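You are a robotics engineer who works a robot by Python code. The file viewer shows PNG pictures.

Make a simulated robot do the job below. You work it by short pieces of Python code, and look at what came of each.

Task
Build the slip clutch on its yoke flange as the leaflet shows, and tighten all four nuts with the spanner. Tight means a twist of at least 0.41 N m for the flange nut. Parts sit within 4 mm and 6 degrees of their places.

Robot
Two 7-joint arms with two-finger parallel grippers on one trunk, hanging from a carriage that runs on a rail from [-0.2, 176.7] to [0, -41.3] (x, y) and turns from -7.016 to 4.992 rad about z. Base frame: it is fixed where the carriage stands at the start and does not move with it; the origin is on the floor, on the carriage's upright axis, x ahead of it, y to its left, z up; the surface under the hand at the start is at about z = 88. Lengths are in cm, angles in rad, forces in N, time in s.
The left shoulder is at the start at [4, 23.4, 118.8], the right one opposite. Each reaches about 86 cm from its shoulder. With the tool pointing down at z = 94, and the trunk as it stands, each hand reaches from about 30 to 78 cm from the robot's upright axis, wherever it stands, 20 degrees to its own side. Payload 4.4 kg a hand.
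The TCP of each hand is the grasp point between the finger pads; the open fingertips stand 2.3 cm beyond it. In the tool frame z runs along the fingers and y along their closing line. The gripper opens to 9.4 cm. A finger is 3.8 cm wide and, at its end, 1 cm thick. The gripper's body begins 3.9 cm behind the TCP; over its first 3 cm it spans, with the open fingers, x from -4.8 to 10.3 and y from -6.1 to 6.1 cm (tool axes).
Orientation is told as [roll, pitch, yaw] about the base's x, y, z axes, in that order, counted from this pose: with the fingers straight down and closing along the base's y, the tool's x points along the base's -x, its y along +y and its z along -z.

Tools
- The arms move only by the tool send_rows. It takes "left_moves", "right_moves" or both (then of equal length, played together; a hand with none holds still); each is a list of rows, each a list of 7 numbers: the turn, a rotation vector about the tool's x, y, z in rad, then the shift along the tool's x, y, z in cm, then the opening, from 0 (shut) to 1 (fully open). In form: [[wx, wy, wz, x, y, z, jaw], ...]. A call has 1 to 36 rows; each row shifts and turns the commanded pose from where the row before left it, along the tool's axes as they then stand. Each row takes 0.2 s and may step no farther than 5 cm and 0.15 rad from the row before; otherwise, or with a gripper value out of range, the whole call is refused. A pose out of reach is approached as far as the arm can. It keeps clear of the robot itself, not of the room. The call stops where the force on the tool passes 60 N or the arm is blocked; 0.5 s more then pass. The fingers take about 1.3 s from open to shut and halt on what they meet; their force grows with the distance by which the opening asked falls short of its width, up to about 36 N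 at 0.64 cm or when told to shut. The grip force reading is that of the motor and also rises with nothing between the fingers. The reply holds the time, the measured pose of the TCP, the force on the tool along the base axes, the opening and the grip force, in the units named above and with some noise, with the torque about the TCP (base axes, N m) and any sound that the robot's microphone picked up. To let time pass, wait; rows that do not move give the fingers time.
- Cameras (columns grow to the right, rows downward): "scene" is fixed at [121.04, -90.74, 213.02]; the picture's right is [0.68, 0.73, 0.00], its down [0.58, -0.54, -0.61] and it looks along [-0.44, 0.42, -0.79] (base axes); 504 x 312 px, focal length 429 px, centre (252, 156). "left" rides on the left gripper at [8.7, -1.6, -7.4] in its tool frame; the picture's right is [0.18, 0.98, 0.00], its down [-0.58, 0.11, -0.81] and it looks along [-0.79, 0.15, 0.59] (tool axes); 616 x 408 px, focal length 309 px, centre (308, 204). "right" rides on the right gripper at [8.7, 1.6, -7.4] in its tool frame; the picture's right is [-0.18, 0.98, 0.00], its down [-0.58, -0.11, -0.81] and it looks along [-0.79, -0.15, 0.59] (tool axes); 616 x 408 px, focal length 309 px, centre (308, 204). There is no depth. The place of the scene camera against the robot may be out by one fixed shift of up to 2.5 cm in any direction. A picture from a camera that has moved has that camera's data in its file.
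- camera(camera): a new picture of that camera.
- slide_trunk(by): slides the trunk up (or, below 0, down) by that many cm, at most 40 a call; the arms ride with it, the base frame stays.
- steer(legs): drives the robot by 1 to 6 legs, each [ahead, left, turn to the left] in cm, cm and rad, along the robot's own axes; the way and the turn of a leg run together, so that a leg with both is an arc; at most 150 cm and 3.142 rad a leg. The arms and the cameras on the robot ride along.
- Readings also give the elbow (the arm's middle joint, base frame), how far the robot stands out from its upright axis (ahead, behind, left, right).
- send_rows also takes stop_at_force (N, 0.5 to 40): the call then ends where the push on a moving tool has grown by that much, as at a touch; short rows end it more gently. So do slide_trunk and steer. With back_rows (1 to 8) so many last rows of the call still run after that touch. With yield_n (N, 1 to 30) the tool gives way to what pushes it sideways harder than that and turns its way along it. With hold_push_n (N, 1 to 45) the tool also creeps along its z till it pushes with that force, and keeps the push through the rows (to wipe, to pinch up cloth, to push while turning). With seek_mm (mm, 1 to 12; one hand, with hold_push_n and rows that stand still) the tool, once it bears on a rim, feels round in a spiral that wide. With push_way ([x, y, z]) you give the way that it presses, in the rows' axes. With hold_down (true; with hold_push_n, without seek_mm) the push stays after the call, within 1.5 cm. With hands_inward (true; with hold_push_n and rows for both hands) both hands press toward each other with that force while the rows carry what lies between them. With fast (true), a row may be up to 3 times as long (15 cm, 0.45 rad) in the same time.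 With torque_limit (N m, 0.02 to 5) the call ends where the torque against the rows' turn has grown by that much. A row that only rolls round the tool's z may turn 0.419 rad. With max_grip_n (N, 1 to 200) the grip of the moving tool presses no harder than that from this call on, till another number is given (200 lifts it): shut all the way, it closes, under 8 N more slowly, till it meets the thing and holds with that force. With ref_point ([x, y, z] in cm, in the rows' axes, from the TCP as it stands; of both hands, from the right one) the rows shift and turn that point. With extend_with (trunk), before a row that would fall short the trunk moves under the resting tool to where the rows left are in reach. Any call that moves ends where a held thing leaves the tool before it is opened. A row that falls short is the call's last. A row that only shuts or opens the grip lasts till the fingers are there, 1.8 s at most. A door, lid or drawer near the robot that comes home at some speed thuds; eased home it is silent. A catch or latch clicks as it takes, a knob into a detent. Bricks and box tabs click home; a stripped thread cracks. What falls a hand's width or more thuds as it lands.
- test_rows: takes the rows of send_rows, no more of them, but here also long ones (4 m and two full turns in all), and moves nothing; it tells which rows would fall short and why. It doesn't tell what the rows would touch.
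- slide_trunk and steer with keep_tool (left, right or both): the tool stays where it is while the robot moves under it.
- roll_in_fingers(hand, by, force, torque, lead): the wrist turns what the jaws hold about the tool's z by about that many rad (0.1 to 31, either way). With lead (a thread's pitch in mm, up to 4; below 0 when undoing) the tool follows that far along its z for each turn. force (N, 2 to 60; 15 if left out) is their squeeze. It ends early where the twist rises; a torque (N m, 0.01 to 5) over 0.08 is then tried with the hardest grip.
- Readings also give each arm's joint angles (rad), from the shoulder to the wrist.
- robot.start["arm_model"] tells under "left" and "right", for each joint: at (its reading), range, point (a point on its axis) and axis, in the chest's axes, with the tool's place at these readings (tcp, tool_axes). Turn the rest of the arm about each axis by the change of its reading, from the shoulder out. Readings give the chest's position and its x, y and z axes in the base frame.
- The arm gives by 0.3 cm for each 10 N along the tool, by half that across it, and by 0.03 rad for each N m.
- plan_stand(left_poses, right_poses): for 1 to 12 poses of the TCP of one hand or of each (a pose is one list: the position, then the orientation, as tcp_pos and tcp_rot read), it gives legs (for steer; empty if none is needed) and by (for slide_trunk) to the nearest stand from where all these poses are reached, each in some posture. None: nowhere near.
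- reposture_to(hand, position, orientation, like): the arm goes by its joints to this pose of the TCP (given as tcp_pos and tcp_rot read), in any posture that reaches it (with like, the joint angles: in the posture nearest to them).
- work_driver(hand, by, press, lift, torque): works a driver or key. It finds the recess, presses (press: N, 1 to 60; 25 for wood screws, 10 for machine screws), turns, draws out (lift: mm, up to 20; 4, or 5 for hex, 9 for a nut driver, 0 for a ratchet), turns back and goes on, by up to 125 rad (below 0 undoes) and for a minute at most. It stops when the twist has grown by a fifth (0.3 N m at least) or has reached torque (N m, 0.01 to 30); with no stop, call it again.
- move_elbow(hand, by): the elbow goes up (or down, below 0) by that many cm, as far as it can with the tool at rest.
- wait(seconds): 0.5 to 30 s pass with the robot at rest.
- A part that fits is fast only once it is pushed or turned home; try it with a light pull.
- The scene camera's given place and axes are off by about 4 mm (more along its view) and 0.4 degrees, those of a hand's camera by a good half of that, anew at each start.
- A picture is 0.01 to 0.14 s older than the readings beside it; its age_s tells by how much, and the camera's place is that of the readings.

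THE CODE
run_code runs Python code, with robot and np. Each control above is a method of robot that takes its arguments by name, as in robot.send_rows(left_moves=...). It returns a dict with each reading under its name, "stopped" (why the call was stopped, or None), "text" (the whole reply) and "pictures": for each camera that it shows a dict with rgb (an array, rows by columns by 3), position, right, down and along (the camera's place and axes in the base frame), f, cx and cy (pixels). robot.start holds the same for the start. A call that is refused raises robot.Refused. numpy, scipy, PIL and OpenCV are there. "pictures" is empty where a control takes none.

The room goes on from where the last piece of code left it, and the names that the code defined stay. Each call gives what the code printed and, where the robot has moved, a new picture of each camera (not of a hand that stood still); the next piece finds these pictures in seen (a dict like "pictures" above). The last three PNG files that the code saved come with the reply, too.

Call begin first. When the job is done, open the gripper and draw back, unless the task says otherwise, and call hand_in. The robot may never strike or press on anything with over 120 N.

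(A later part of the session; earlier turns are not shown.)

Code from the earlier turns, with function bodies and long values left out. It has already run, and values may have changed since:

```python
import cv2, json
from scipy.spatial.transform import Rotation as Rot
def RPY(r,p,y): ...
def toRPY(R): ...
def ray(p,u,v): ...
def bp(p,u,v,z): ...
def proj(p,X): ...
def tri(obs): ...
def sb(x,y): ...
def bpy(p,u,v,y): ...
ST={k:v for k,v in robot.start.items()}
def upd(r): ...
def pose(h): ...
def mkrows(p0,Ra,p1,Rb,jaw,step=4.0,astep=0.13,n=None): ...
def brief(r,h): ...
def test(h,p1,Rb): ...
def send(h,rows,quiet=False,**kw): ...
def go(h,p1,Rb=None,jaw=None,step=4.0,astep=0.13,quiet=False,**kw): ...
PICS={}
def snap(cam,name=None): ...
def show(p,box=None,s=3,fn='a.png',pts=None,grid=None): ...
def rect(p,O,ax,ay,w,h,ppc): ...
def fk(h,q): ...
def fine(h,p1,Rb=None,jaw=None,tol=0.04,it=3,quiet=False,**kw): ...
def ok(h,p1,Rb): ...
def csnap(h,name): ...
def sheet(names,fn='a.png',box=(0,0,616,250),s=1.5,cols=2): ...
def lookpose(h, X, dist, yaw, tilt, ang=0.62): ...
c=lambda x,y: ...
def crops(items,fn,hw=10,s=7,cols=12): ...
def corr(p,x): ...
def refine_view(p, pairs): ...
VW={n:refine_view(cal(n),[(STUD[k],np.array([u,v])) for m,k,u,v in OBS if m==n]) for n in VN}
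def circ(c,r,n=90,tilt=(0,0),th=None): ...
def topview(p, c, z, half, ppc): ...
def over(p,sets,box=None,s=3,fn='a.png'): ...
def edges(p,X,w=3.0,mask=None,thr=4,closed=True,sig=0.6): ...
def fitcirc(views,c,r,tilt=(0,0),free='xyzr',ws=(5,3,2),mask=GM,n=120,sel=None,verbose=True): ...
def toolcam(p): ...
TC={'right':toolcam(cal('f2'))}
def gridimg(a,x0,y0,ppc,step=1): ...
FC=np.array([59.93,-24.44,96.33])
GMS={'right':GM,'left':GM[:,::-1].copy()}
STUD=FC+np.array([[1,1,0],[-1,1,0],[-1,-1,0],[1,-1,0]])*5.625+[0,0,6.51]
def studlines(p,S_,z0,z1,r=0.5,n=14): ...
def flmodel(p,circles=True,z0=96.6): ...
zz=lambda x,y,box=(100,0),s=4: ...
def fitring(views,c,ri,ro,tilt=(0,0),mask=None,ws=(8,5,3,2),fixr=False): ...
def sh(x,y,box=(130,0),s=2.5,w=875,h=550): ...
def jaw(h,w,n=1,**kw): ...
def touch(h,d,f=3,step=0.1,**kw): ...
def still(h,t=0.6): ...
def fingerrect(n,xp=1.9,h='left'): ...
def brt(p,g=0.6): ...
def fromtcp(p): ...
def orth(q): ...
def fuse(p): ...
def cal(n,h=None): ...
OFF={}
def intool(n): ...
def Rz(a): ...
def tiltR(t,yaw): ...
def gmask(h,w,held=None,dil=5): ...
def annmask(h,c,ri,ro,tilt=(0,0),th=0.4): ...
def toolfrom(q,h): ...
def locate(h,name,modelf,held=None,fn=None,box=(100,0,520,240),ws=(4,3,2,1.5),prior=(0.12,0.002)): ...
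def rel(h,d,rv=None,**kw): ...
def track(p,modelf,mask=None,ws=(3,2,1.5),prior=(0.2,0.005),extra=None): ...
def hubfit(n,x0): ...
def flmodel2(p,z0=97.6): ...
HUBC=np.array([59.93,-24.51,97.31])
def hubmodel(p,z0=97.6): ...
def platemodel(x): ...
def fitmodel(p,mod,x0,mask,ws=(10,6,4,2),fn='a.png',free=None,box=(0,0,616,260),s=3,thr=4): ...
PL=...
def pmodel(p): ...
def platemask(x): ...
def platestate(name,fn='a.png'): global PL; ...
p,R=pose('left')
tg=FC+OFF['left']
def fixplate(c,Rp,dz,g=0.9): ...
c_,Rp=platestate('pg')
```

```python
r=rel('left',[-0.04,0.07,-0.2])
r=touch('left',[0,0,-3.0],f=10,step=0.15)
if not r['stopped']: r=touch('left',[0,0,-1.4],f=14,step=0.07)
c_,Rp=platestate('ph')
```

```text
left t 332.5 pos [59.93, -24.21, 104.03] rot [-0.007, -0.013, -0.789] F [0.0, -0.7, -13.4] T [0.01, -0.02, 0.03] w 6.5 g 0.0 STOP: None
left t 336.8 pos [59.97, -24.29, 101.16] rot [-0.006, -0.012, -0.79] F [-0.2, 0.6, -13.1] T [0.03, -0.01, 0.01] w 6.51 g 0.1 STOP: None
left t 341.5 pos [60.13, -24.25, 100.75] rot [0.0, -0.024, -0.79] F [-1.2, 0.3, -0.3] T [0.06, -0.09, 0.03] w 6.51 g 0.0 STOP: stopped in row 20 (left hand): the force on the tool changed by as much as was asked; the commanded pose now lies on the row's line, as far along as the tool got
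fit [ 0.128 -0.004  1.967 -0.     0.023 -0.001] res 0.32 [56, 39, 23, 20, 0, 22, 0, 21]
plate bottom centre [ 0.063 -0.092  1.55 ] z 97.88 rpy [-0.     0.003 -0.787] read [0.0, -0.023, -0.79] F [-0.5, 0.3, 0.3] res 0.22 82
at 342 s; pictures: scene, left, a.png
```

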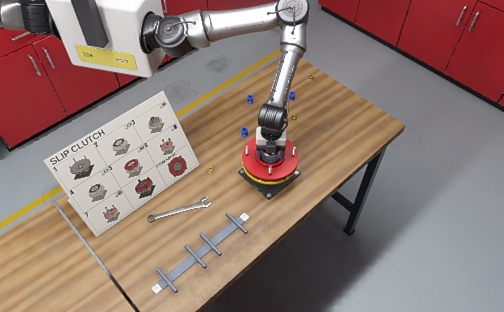

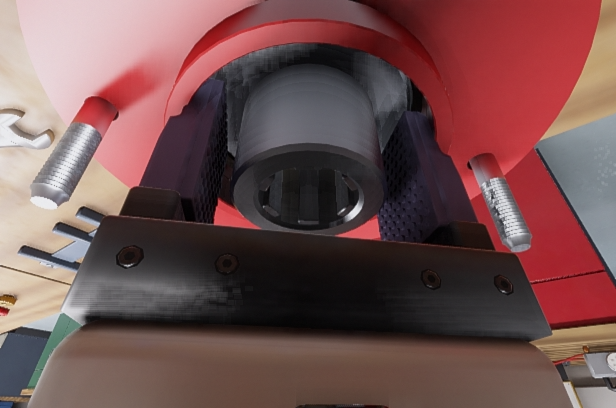

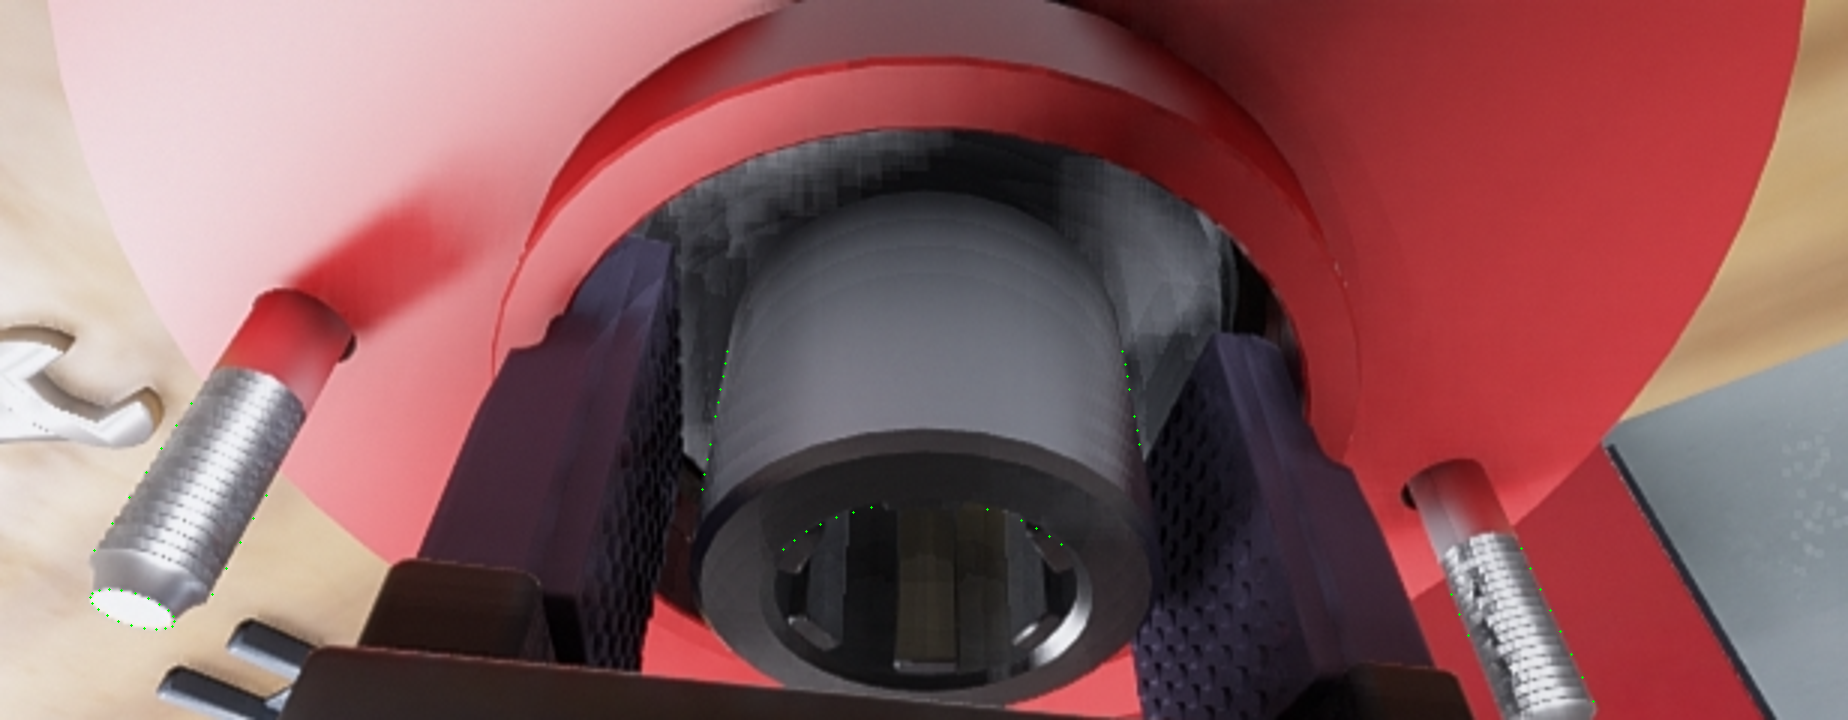

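```python
r=jaw('left',6.05,5); print(ST['left_width'])
r=touch('left',[0,0,2.5],f=5,step=0.4)
r=rel('left',[0,0,7],step=2)
def studmodel(p,z0=98.8):
    M=[]
    for S_ in STUD:
        for l in studlines(p,S_,z0,102.4): M.append((l,False))
        M.append((circ(S_,0.34,20),True))
    M.append((circ([*HUBC[:2],101.81],1.91,60),True))
    return M
for i,(yaw,tilt) in enumerate([(-0.8,-0.2),(-2.4,0.1)]):
    t,R=lookpose('left',FC+[0,0,3],28,yaw,tilt)
    if ok('left',t,R):
        r=go('left',t,R,jaw=1.0); t,R=locate('left','pi%d'%i,studmodel,None,ws=(6,4,3,2,1.5),prior=(0.2,0.005))
        show(PICS['pi%d'%i],(150,0,450,190),5,'abc'[i]+'.png')
PO=fitcirc([VW['pi0'],VW['pi1']],FC+[0,0,2.05],9.69,free='xyzab',ws=(3,2),mask=GMS['left'],sel='far')
PC=fitcirc([VW['pi0'],VW['pi1']],FC+[0,0,3.4],4.7,free='xyzab',ws=(3,2),mask=GMS['left'])
```

```text
left t 346.1 pos [60.15, -24.26, 100.75] rot [0.0, -0.014, -0.787] F [0.5, -0.9, 0.6] T [-0.01, 0.03, -0.01] w 6.09 g 0.0 STOP: None
6.09
left t 347.9 pos [59.89, -24.24, 103.25] rot [0.0, -0.014, -0.787] F [0.6, -0.6, -0.3] T [-0.03, 0.01, 0.01] w 6.09 g 0.1 STOP: None
left t 349.2 pos [60.12, -24.19, 110.19] rot [0.0, -0.014, -0.787] F [-0.1, 0.6, -0.1] T [0.0, 0.0, 0.0] w 6.09 g 0.0 STOP: None
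left t 350.4 pos [52.27, -17.11, 112.96] rot [-0.004, -0.201, -0.799] F [0.2, 0.1, -0.3] T [0.03, 0.03, -0.02] w 9.41 g 0.0 STOP: None
pi0 tool(vis) [ 52.256 -17.308 112.841] rpy [-0.005 -0.197 -0.8  ] read [ 52.3  -17.11 112.92] res 0.21 n 232
left t 353.8 pos [64.08, -20.18, 115.4] rot [-0.002, 0.096, -2.406] F [-0.5, 0.1, -0.2] T [0.05, 0.0, -0.01] w 9.41 g 0.0 STOP: None
pi1 tool(vis) [ 63.997 -20.355 115.364] rpy [ 0.001  0.097 -2.401] read [ 64.03 -20.15 115.36] res 0.23 n 198
c [ 59.999 -24.526  98.432] r 9.690 tilt [-0.002  0.002] n 140 med 0.19
c [ 59.986 -24.547  99.818] r 4.700 tilt [0.003 0.007] n 230 med 0.23
at 354 s; pictures: scene, left, a.png, b.png
```

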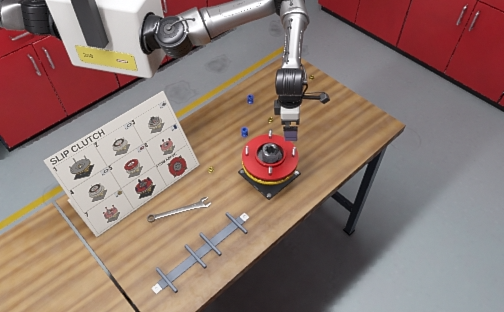

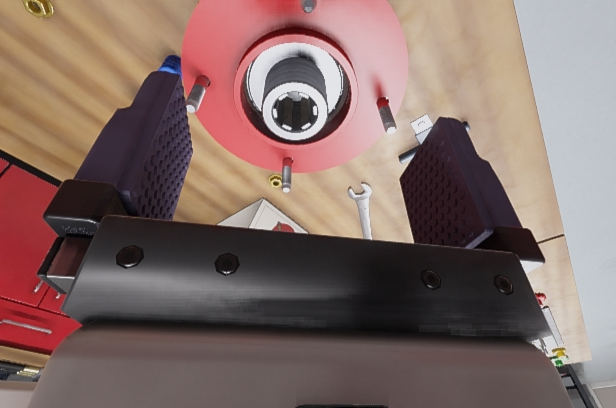

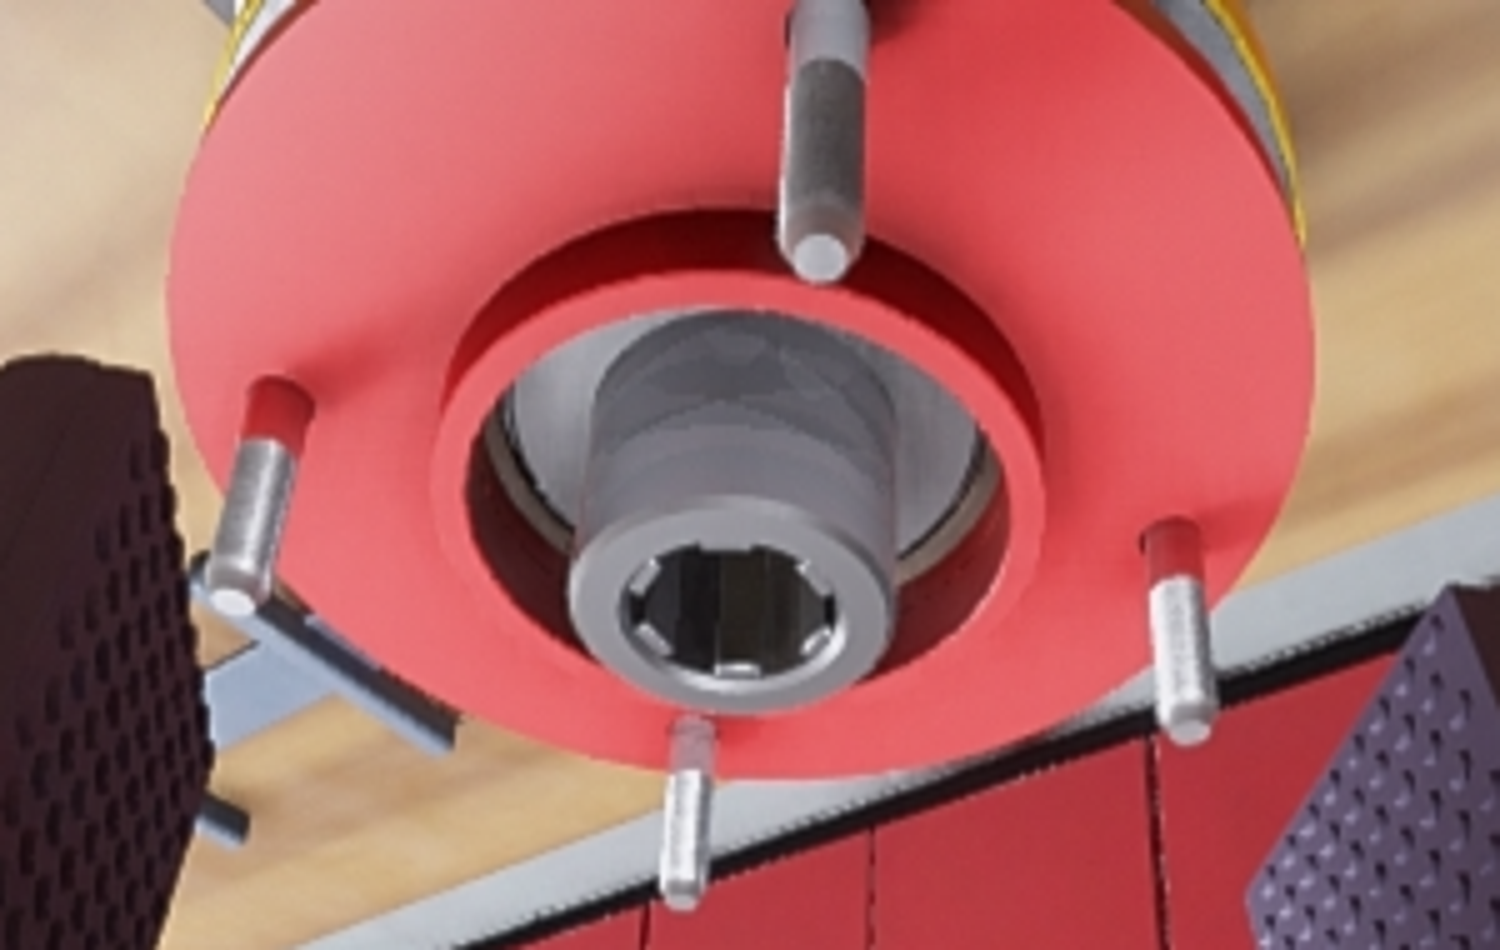

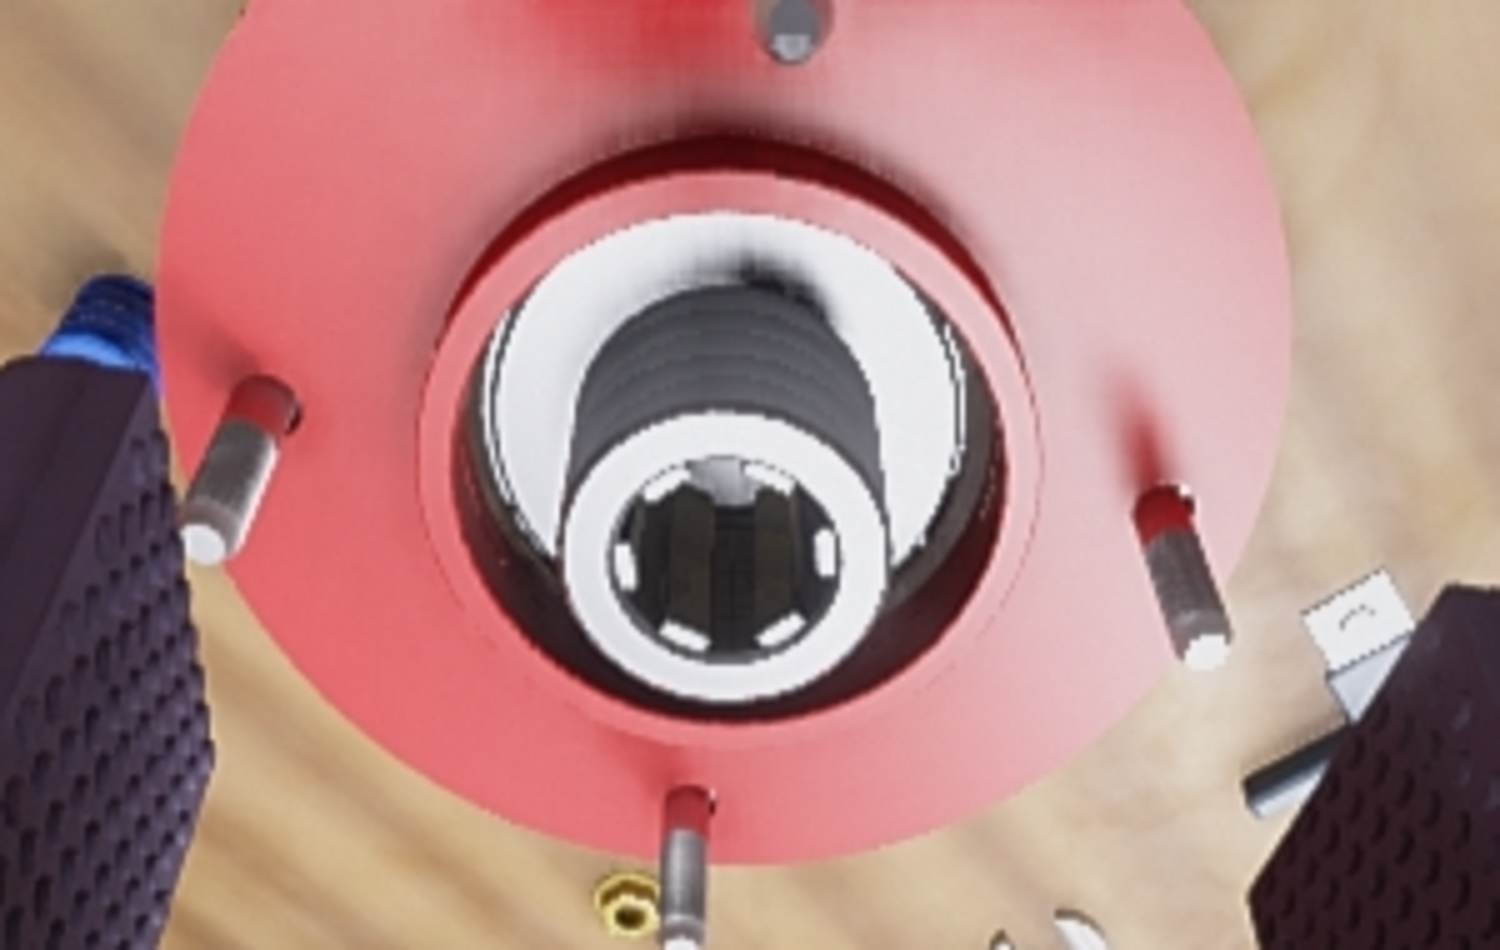

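```python
r=go('left',[55,-24,120],RPY(0,0,-1.6))
r=upd(robot.steer(legs=[[0,0,0.8]])); print(r['stopped'],r['robot x, y, heading'],r['chest position']); brief(r,'left'); brief(r,'right'); print(r['right_elbow'],r['left_joint angles'])
names=[]
for i,(X,dist,yaw,tilt) in enumerate([([41,-8,89],42,-1.5,0.2),([41,-8,89],40,-2.9,0.15),([42,8,89],38,-2.6,0.15),([42,8,89],38,-1.0,0.15)]):
    t,R=lookpose('left',X,dist,yaw,tilt); print(t)
    if ok('left',t,R):
        r=go('left',t,R); upd(robot.wait(seconds=0.5)); print(ST['left_joint angles'],ST['left_elbow'])
        csnap('left','n%d'%i); names.append('n%d'%i)
sheet(names,box=(0,0,616,250),s=1.5)
```

```text
left t 356.0 pos [55.04, -24.06, 120.08] rot [0.004, 0.009, -1.597] F [0.0, -1.5, -0.7] T [-0.04, 0.02, -0.02] w 9.41 g 0.0 STOP: None
None [-0.05, -39.83, -0.194] [0.0, -39.83, 128.83]
left t 358.6 pos [27.23, 10.5, 119.94] rot [0.001, 0.007, -0.802] F [-0.1, -0.6, 0.1] T [0.0, 0.0, -0.01] w 9.41 g 0.0 STOP: None
right t 358.6 pos [27.12, -81.86, 129.91] rot [-0.003, 0.001, -1.203] F [-0.5, 0.4, -0.3] T [0.0, -0.01, 0.02] w 9.4 g 0.1 STOP: None
[3.19, -100.53, 133.91] [1.093, 2.293, -1.134, 2.3, 1.84, -1.419, -0.55]
[ 38.963   1.95  118.369]
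left t 360.2 pos [38.83, 2.05, 118.47] rot [0.0, 0.201, -1.501] F [0.0, -0.8, 0.0] T [0.0, -0.01, 0.01] w 9.41 g 0.0 STOP: None
[0.878, 1.756, -0.777, 2.281, 1.597, -1.724, -0.74] [13.44, 19.35, 133.57]
[ 51.026  -4.305 116.046]
left t 363.3 pos [51.11, -4.17, 115.98] rot [0.0, 0.142, -2.903] F [-0.6, 0.2, -0.1] T [-0.03, 0.0, 0.0] w 9.41 g 0.0 STOP: None
[0.899, 1.356, -0.724, 2.028, 1.407, -1.721, -2.117] [24.5, 16.03, 125.12]
[ 49.782  13.906 114.263]
left t 365.2 pos [49.92, 13.88, 114.45] rot [0.0, 0.153, -2.6] F [-0.6, 0.1, 0.0] T [0.01, -0.03, -0.01] w 9.41 g 0.1 STOP: None
[0.737, 1.695, -0.796, 1.759, 1.536, -1.396, -2.29] [15.7, 19.07, 132.54]
[ 35.869  15.606 114.263]
left t 368.7 pos [35.87, 15.43, 114.31] rot [0.002, 0.154, -0.999] F [0.2, 0.3, 1.1] T [-0.02, 0.02, -0.01] w 9.41 g 0.0 STOP: None
[0.745, 2.042, -1.051, 2.04, 1.669, -1.319, -0.719] [6.67, 17.83, 141.01]
at 369 s; pictures: scene, right, left, a.png
```

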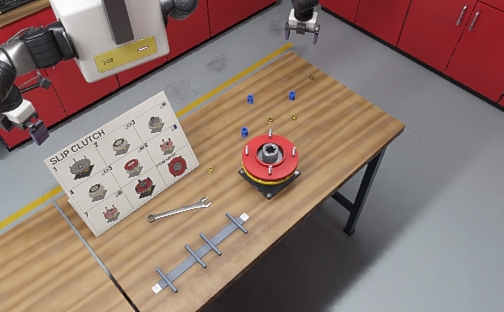

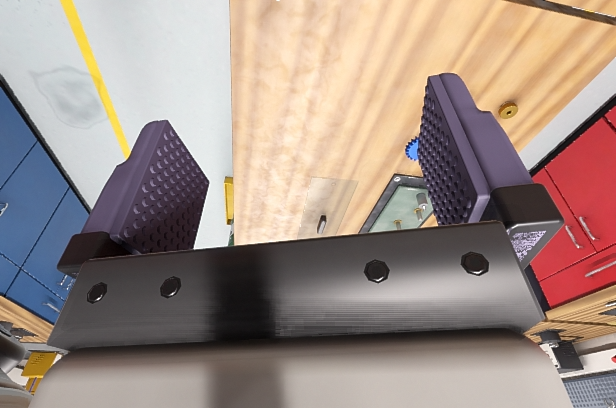

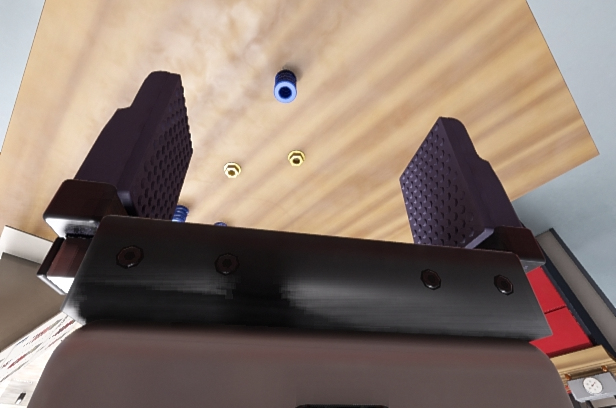

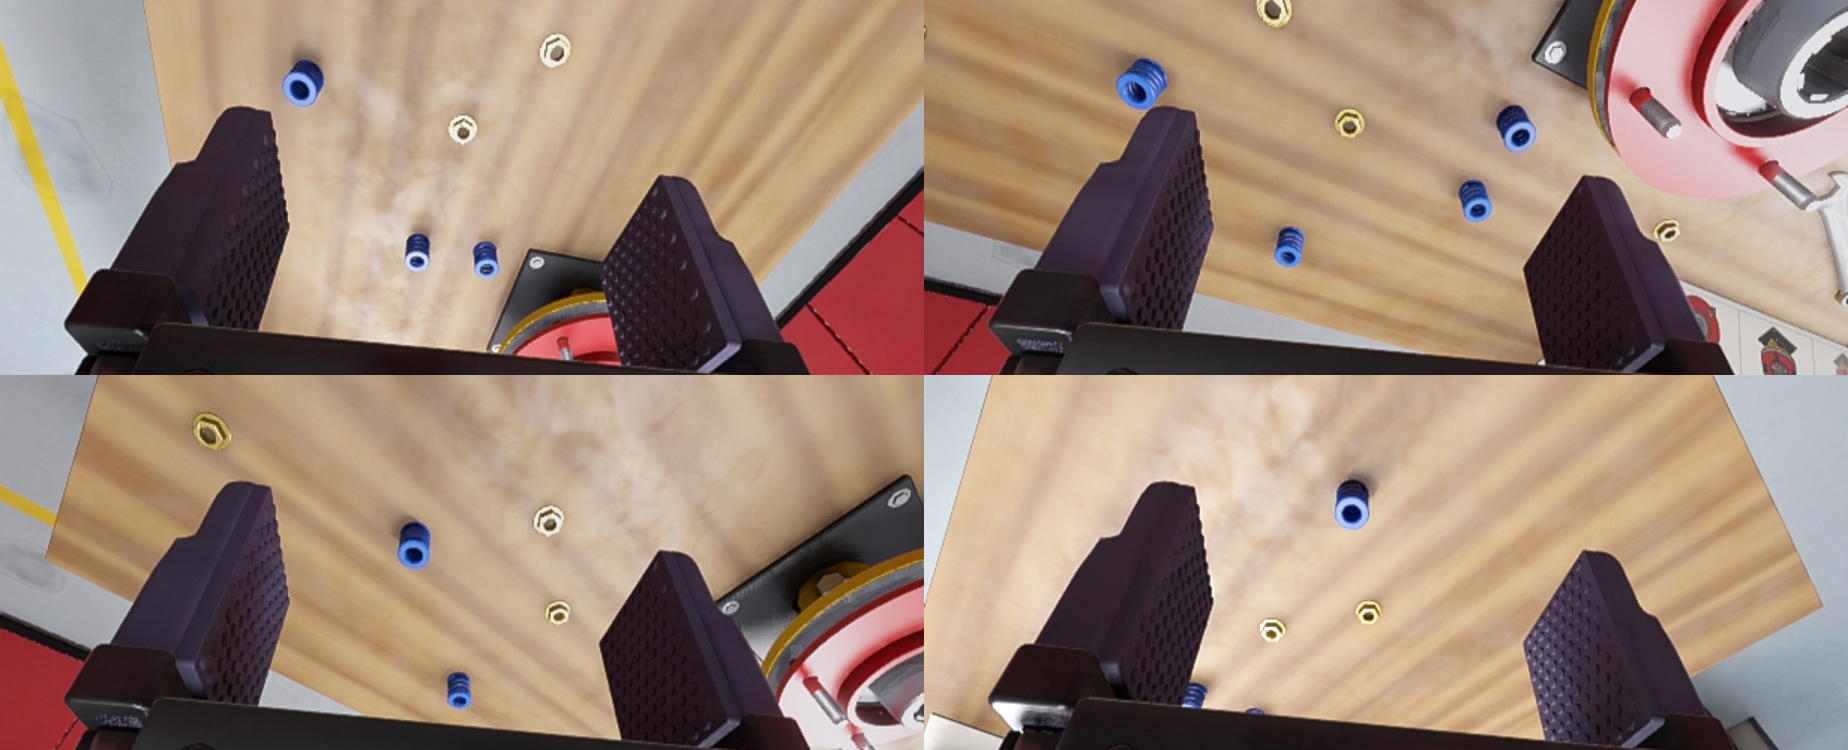

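```python
N_=[cal('n%d'%i) for i in range(4)]
def s2(x,y): return (N_[(x//924)+2*(y//375)],*c(x%924,y%375))
c=lambda x,y:((x+.5)/1.5-.5,(y+.5)/1.5-.5)
SP={};NU={}
for k,o in dict(A=[(417,261),(1478,209)],B=[(487,267),(1520,135)],C=[(300,90),(1288,255),(458,698)],D=[(1136,91),(414,552),(1351,512)]).items():
    X,e=tri([s2(*a) for a in o]);vs=[s2(*a)[0] for a in o];print(k,X)
    x=fitcirc(vs,X,0.62,ws=(2,1.5),mask=GMS['left'],n=40);y=fitcirc(vs,x[:3],1.2,ws=(2,1.5),mask=GMS['left'],n=60,sel='far',free='r');SP[k]=x[:3]
for k,o in dict(a=[(463,132),(1350,126),(558,615),(1272,632)],b=[(556,52),(1273,11),(549,523),(1367,614)]).items():
    X,e=tri([s2(*a) for a in o]);print(k,X);NU[k]=X
NU['c']=bp(*s2(209,433),NU['a'][2]);NU['d']=bp(*s2(1668,233),NU['a'][2]);print(NU)
```

```text
A [ 40.73  -18.553  91.015]
c [ 40.69  -18.462  91.161] r 0.674 tilt [0. 0.] n 80 med 0.30
c [ 40.69  -18.462  91.161] r 1.156 tilt [0. 0.] n 41 med 0.22
B [ 47.749 -17.912  90.886]
c [ 47.696 -17.882  91.173] r 0.688 tilt [0. 0.] n 80 med 0.22
c [ 47.696 -17.882  91.173] r 1.142 tilt [0. 0.] n 40 med 0.25
C [29.288 -4.823 90.923]
c [29.338 -4.797 91.247] r 0.628 tilt [0. 0.] n 100 med 0.35
c [29.338 -4.797 91.247] r 1.205 tilt [0. 0.] n 83 med 0.26
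D [39.703  8.952 91.067]
c [39.662  8.897 91.303] r 0.686 tilt [0. 0.] n 114 med 0.23
c [39.662  8.897 91.303] r 1.220 tilt [0. 0.] n 90 med 0.25
a [42.276 -5.945 88.846]
b [47.657  1.654 88.833]
{'a': array([42.276, -5.945, 88.846]), 'b': array([47.657,  1.654, 88.833]), 'c': array([36.86 , 24.254, 88.846]), 'd': array([ 44.712, -38.495,  88.846])}
at 369 s; pictures: none, as the robot has not moved
```

```python
def sprmodel(x,p=None):
    R=Rot.from_rotvec([x[3],x[4],0]).as_matrix();c=x[:3]
    C=lambda o,r,n,th=None:c+circ(o,r,n,th=th)@R.T
    M=[(C([0,0,0],0.66,40),True),(C([0,0,0.03],1.2,0,np.linspace(1.5,2*np.pi-1.9,36)),False),(C([0,0,3.17],1.2,0,np.linspace(-1.5,1.1,26)),False)]
    return M
def pick_spring(k,yaw,name):
    X=SP[k];R=RPY(0,0,yaw)
    r=go('left',[X[0],X[1],max(pose('left')[0][2],108)],R,jaw=4.2/9.4,quiet=True)
    r=go('left',[X[0],X[1],95.0],R,step=3)
    still('left');csnap('left',name+'0');t,Rt=pose('left')
    x0=Rt.T@(np.array([X[0],X[1],91.25])-t)
    x=fitmodel(intool(name+'0'),sprmodel,[*x0,0,0],gmask('left',4.2),ws=(8,5,3,2),free=[0,1,2],box=(200,0,420,200),s=4)
    return x
x=pick_spring('D',-2.36,'D')
```

```text
left t 373.6 pos [39.35, 8.96, 95.27] rot [0.003, 0.001, -2.357] F [-0.3, -0.2, 1.6] T [-0.02, -0.01, 0.01] w 4.25 g 0.0 STOP: None
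left t 374.2 pos [39.44, 8.8, 95.21] rot [0.003, 0.001, -2.357] F [-0.3, -0.1, 0.6] T [-0.05, -0.01, 0.03] w 4.25 g 0.0 STOP: None
fit [0.438 0.123 3.825 0.    0.   ] res 0.21 [25, 36, 26]
at 374 s; pictures: scene, left, a.png
```

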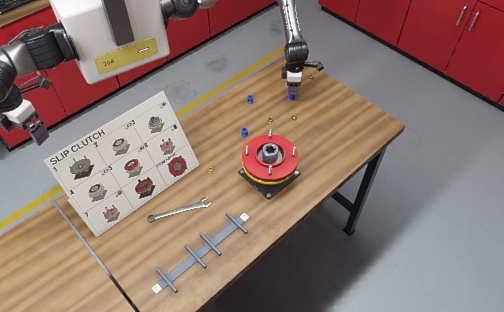

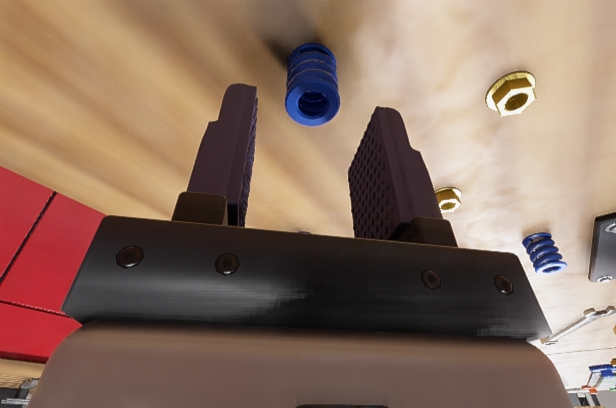

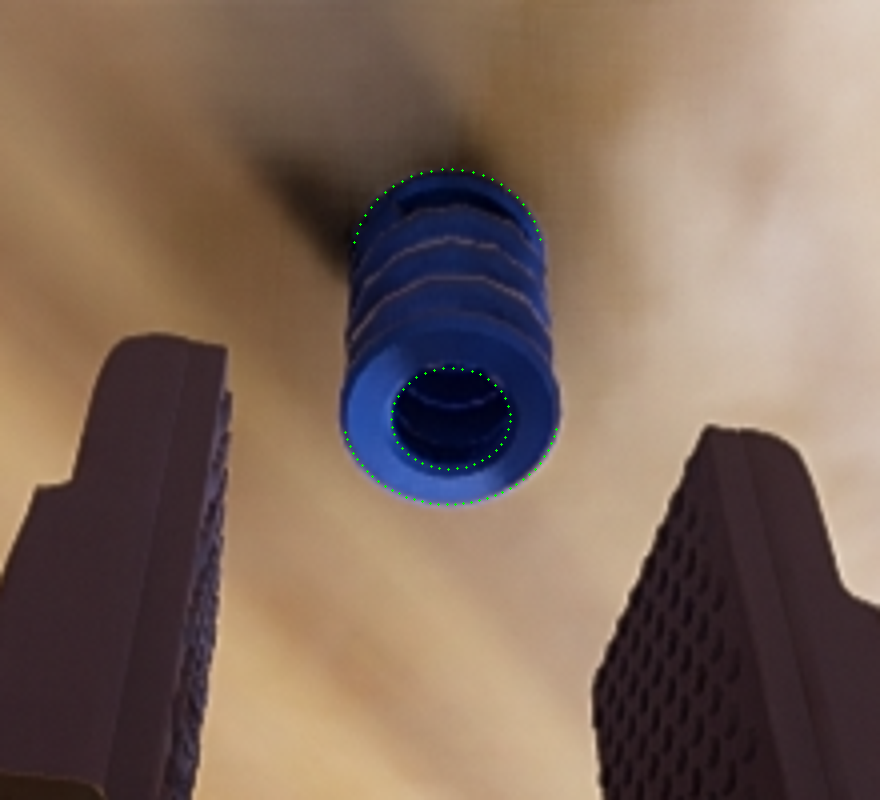

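```python
def grab_spring(x,name):
    p,R=pose('left')
    r=touch('left',R@np.array([x[0],x[1],x[2]-0.3]),f=4,step=0.4,quiet=True)
    r=jaw('left',2.9,1,quiet=True); r=jaw('left',0,2,max_grip_n=18)
    r=rel('left',[0,0,3],step=1,quiet=True); still('left'); csnap('left',name+'1')
    return fitmodel(intool(name+'1'),sprmodel,[0,0,0.3,0,0],gmask('left',2.4,dil=1),ws=(8,5,3,2),free=[0,1,2,4],box=(200,20,420,220),s=4,fn='b.png')
SPR_ON=[False]*4
def asmodel(p):
    M=[]
    for k,S_ in enumerate(STUD):
        for l in studlines(p,S_,101.9 if SPR_ON[k] else 98.8,102.4,n=5 if SPR_ON[k] else 14): M.append((l,False))
        M.append((circ(S_,0.34,20),True))
    M.append((circ([*HUBC[:2],101.81],1.91,60),True))
    M.append((circ([59.99,-24.535,99.81],4.7,90),True))
    d=p['position'][:2]-FC[:2];a=np.arctan2(d[1],d[0])
    M.append((circ([59.995,-24.53,98.43],9.69,th=a+np.linspace(1.0,2*np.pi-1.0,90)),False))
    return M
def cylmask(h,c,r,L,tilt=(0,0)):
    m=np.zeros((408,616),np.uint8);R=Rot.from_rotvec([tilt[0],tilt[1],0]).as_matrix()
    Pp=np.vstack([circ(c,r,30,tilt),circ(np.array(c)+R[:,2]*L,r,30,tilt)])
    cv2.fillConvexPoly(m,cv2.convexHull(np.round(proj(TC[h],Pp)).astype(np.int32)),1);return m
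def sprstate(name,k,xs,fn='a.png'):
    t,R=locate('left',name,asmodel,cylmask('left',xs[:3],1.25,3.2,xs[3:5]),ws=(12,8,5,3,2,1.5),prior=(0.3,0.008))
    ax=R@Rot.from_rotvec([xs[3],xs[4],0]).as_matrix()[:,2]; b=t+R@xs[:3]+3.2*ax
    print('spring bottom - stud tip',b-STUD[k],'axis',ax)
    if fn: over(VW[name],[m[0] for m in asmodel(VW[name])],(0,0,616,240),3,fn)
    return b-STUD[k],ax
xs=grab_spring(x,'D')
p,R=pose('left'); r=go('left',[p[0],p[1],110])
tg=STUD[0]+OFF['left']
r=go('left',[tg[0],tg[1],110],RPY(0,0,-2.36))
r=go('left',[tg[0],tg[1],107.1],RPY(0,0,-2.36),step=1.5)
e,ax=sprstate('D2',0,xs)
```

```text
left t 378.2 pos [39.88, 9.25, 91.56] rot [0.003, 0.001, -2.357] F [0.9, -0.9, 0.0] T [0.0, -0.02, 0.0] w 2.41 g 15.2 STOP: None
left t 379.8 pos [39.63, 9.19, 94.57] rot [0.003, 0.001, -2.357] F [-0.1, -0.3, -0.6] T [0.0, -0.01, -0.02] w 2.41 g 15.6 STOP: None
fit [-0.12  -0.022  0.153  0.    -0.024] res 0.12 [26, 22, 21]
left t 381.2 pos [39.79, 9.08, 110.32] rot [0.003, -0.001, -2.357] F [0.0, 0.0, -0.3] T [0.02, -0.03, 0.04] w 2.4 g 17.7 STOP: None
left t 383.7 pos [65.77, -18.56, 109.55] rot [-0.007, 0.003, -2.357] F [0.2, 0.3, -1.5] T [0.03, -0.04, 0.02] w 2.4 g 18.0 STOP: None
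left t 384.5 pos [65.71, -18.71, 107.14] rot [0.005, 0.004, -2.359] F [0.1, -0.2, 0.1] T [-0.02, 0.0, 0.0] w 2.4 g 17.8 STOP: None
D2 tool(vis) [ 65.6   -18.855 106.859] rpy [ 0.004  0.003 -2.358] read [ 65.72 -18.7  107.17] res 0.22 n 148
spring bottom - stud tip [-0.094 -0.164  0.667] axis [-0.012 -0.017 -1.   ]
at 385 s; pictures: scene, left, b.png, a.png
```

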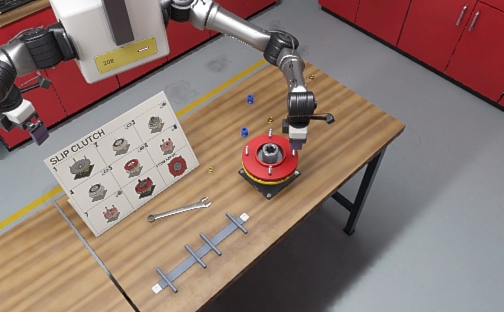

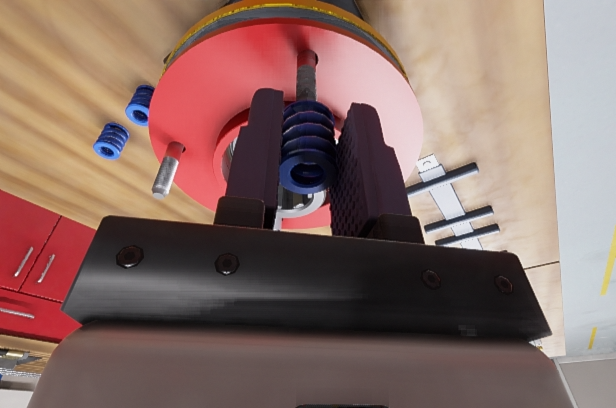

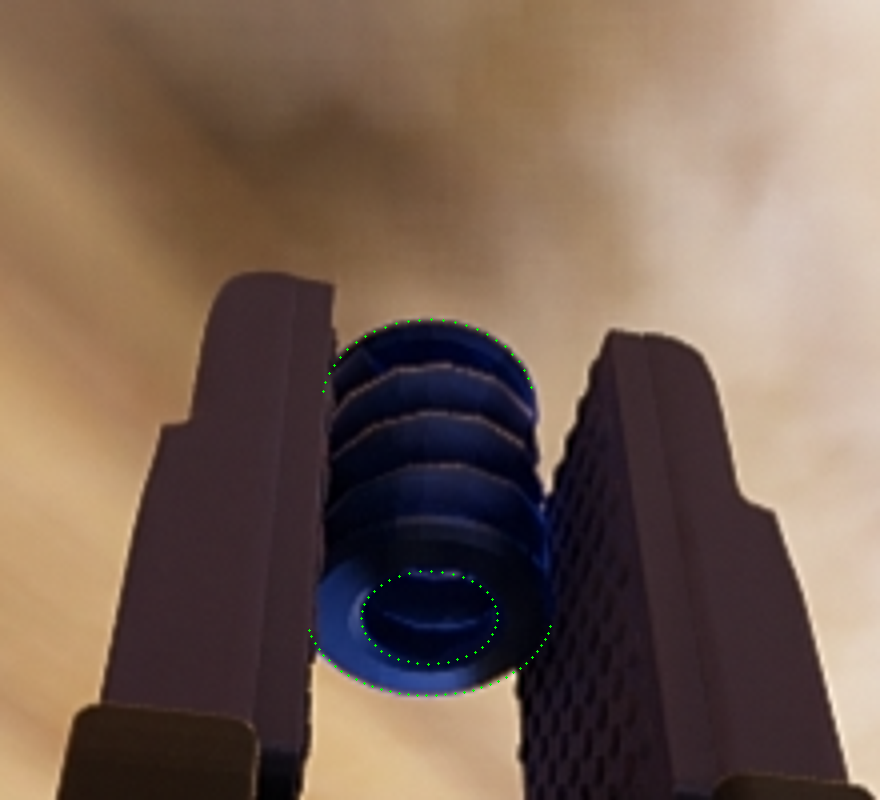

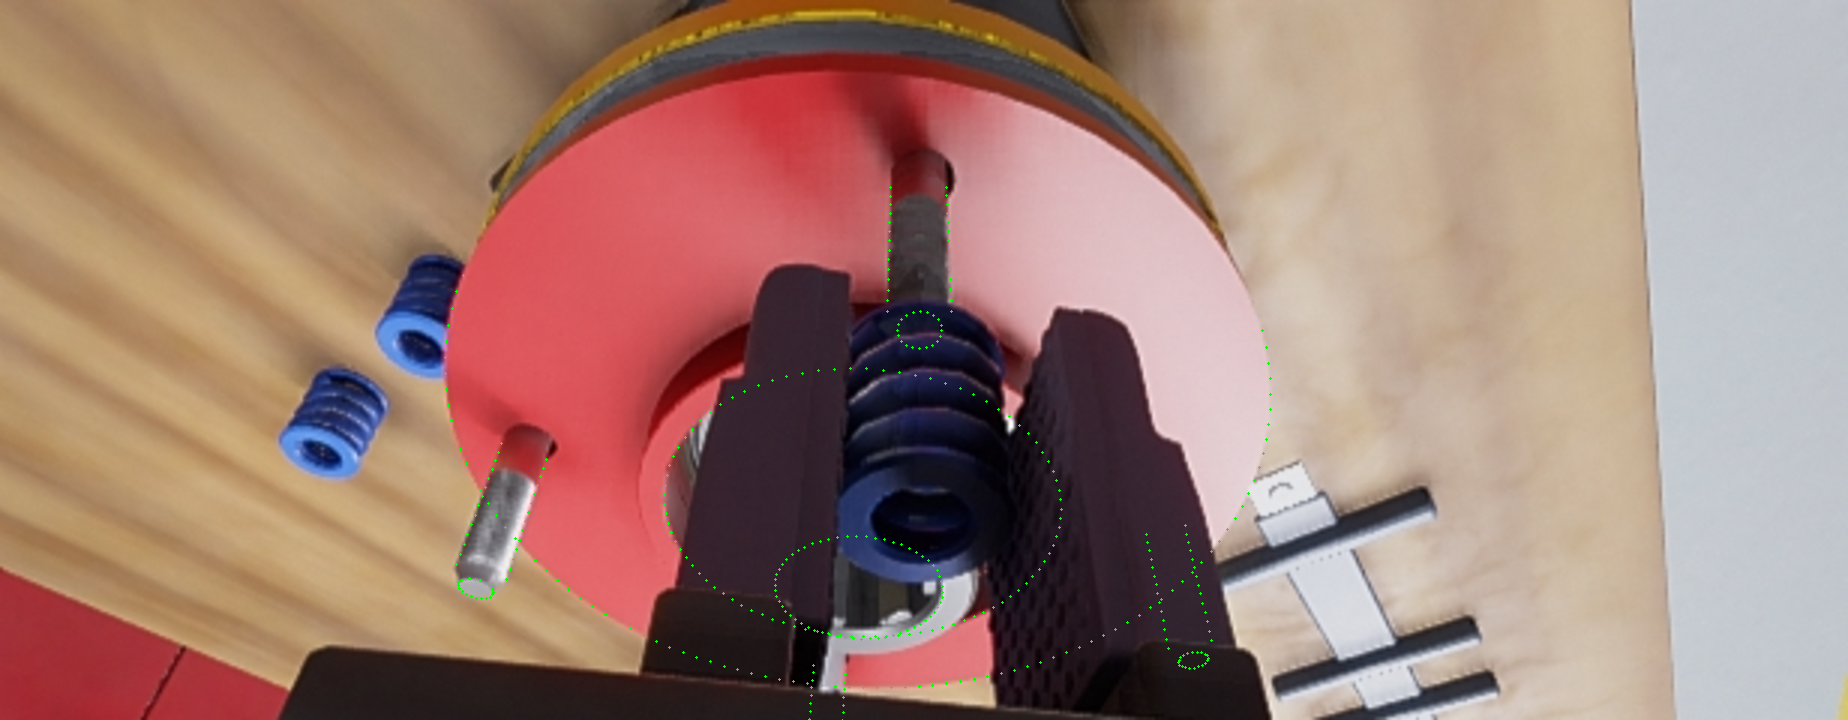

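```python
def insert_spring(k,xs,e,name):
    for i in range(3):
        if np.hypot(*e[:2])<0.07: break
        r=rel('left',[-0.85*e[0],-0.85*e[1],-max(0,min(0.3,e[2]-0.25))],quiet=True)
        e,ax=sprstate(name+'3',k,xs,None)
    r=touch('left',[0,0,-(e[2]+3.9)],f=4,step=0.15)
    if not r['stopped']: r=touch('left',[0,0,-0.9],f=4,step=0.06)
    e,ax=sprstate(name+'4',k,xs)
    return e
e=insert_spring(0,xs,e,'D')
```

```text
D3 tool(vis) [ 65.733 -18.718 106.645] rpy [ 0.004  0.003 -2.358] read [ 65.87 -18.53 106.76] res 0.20 n 140
spring bottom - stud tip [ 0.041 -0.026  0.452] axis [-0.012 -0.017 -1.   ]
left t 392.3 pos [65.74, -18.36, 102.36] rot [0.005, 0.004, -2.359] F [-0.4, 0.4, -0.2] T [0.02, -0.04, 0.01] w 2.4 g 17.9 STOP: None
left t 394.1 pos [65.75, -18.55, 102.22] rot [0.005, 0.003, -2.359] F [-0.3, 0.1, 0.5] T [0.01, 0.03, 0.01] w 2.41 g 17.5 STOP: stopped in row 6 (left hand): the force on the tool changed by as much as was asked; the commanded pose now lies on the row's line, as far along as the tool got
D4 tool(vis) [ 65.743 -18.684 101.935] rpy [ 0.002  0.007 -2.358] read [ 65.75 -18.55 102.22] res 0.14 n 37
spring bottom - stud tip [ 0.054  0.02  -4.258] axis [-0.011 -0.013 -1.   ]
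at 395 s; pictures: scene, left, a.png
```

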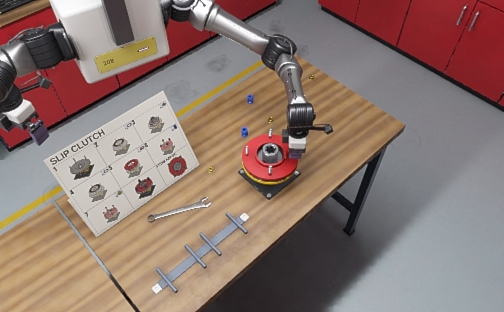

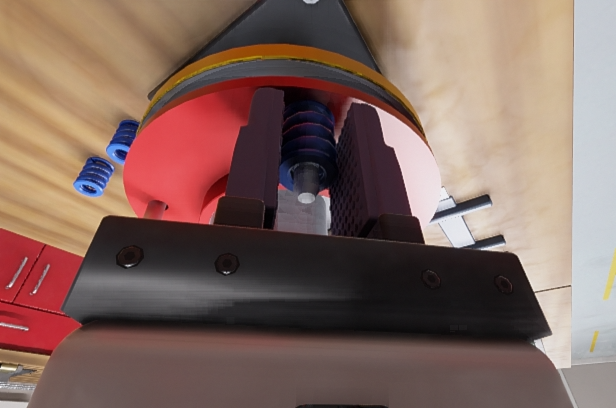

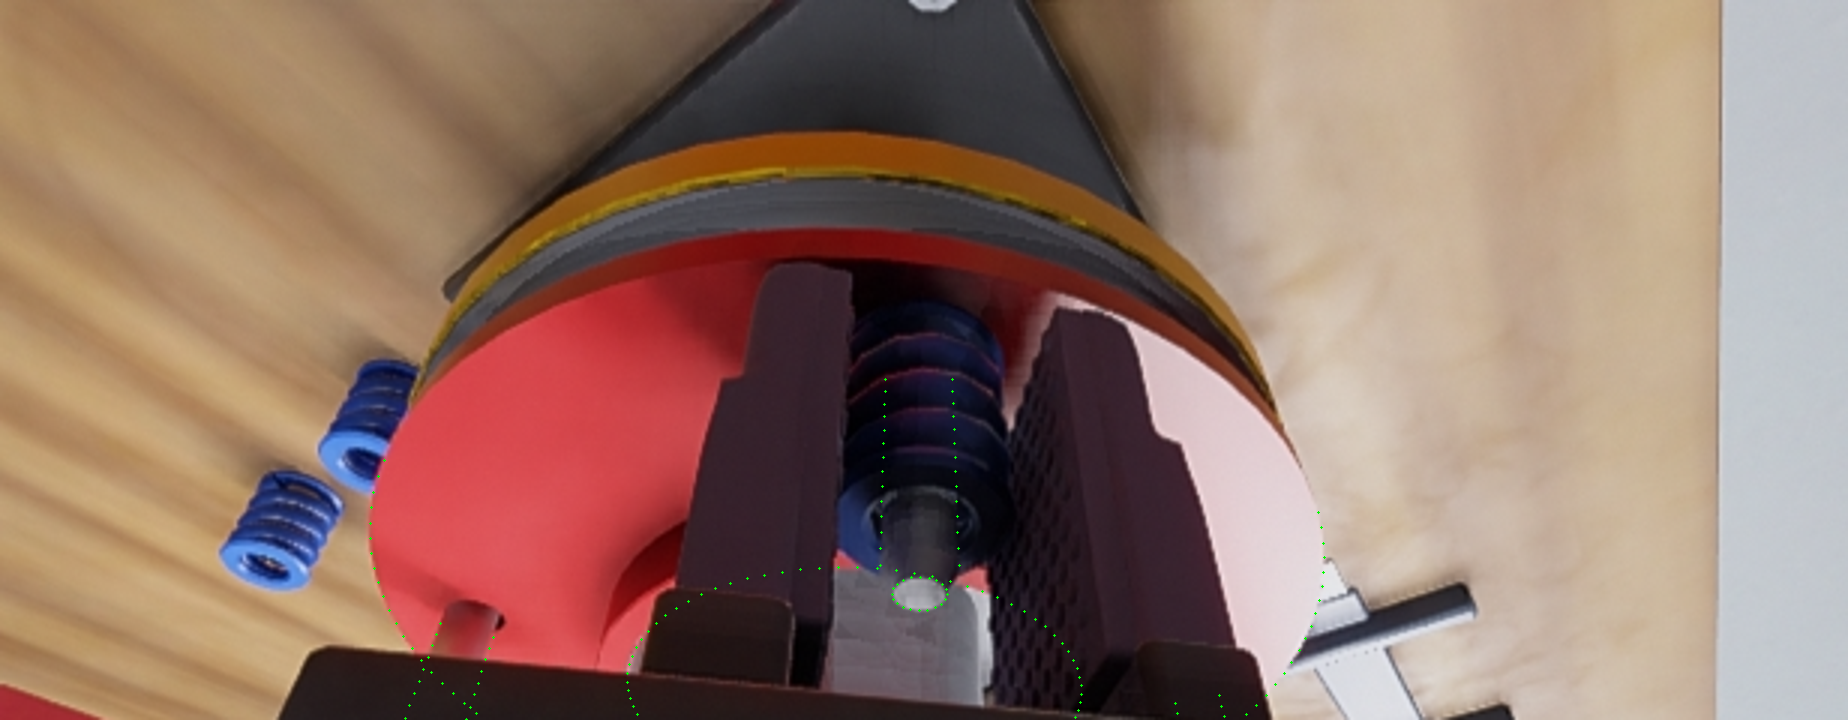

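```python
def release_spring(k):
    r=jaw('left',3.6,3,quiet=True); r=rel('left',[0,0,8],step=2,quiet=True); SPR_ON[k]=True
def to_stud(k,yaw,xs,name):
    p,R=pose('left'); r=go('left',[p[0],p[1],110],quiet=True)
    tg=STUD[k]+OFF['left'];R=RPY(0,0,yaw)
    r=go('left',[tg[0],tg[1],110],R,quiet=True)
    r=go('left',[tg[0],tg[1],107.1],R,step=1.5)
    return sprstate(name+'2',k,xs)[0]
release_spring(0)
x=pick_spring('C',-0.785,'C')
if np.hypot(x[0],x[1])<0.7 and abs(x[2]-3.8)<0.5:
    xs=grab_spring(x,'C'); e=to_stud(3,-0.785,xs,'C')
```

```text
left t 400.3 pos [33.47, -5.77, 108.66] rot [-0.007, 0.003, -0.943] F [0.3, 1.4, -0.2] T [0.01, 0.01, 0.0] w 4.19 g 0.0 STOP: None
left t 400.9 pos [33.45, -5.78, 108.64] rot [-0.007, 0.003, -0.943] F [0.5, 0.6, 0.7] T [-0.02, 0.02, 0.0] w 4.19 g 0.0 STOP: None
numpy/_core/fromnumeric.py:3860: RuntimeWarning: Mean of empty slice.
  return _methods._mean(a, axis=axis, dtype=dtype,
numpy/_core/_methods.py:144: RuntimeWarning: invalid value encountered in scalar divide
  ret = ret.dtype.type(ret / rcount)
fit [ 3.159 -2.629 17.418  0.     0.   ] res nan [0, 0, 0]
at 401 s; pictures: scene, left, a.png
```

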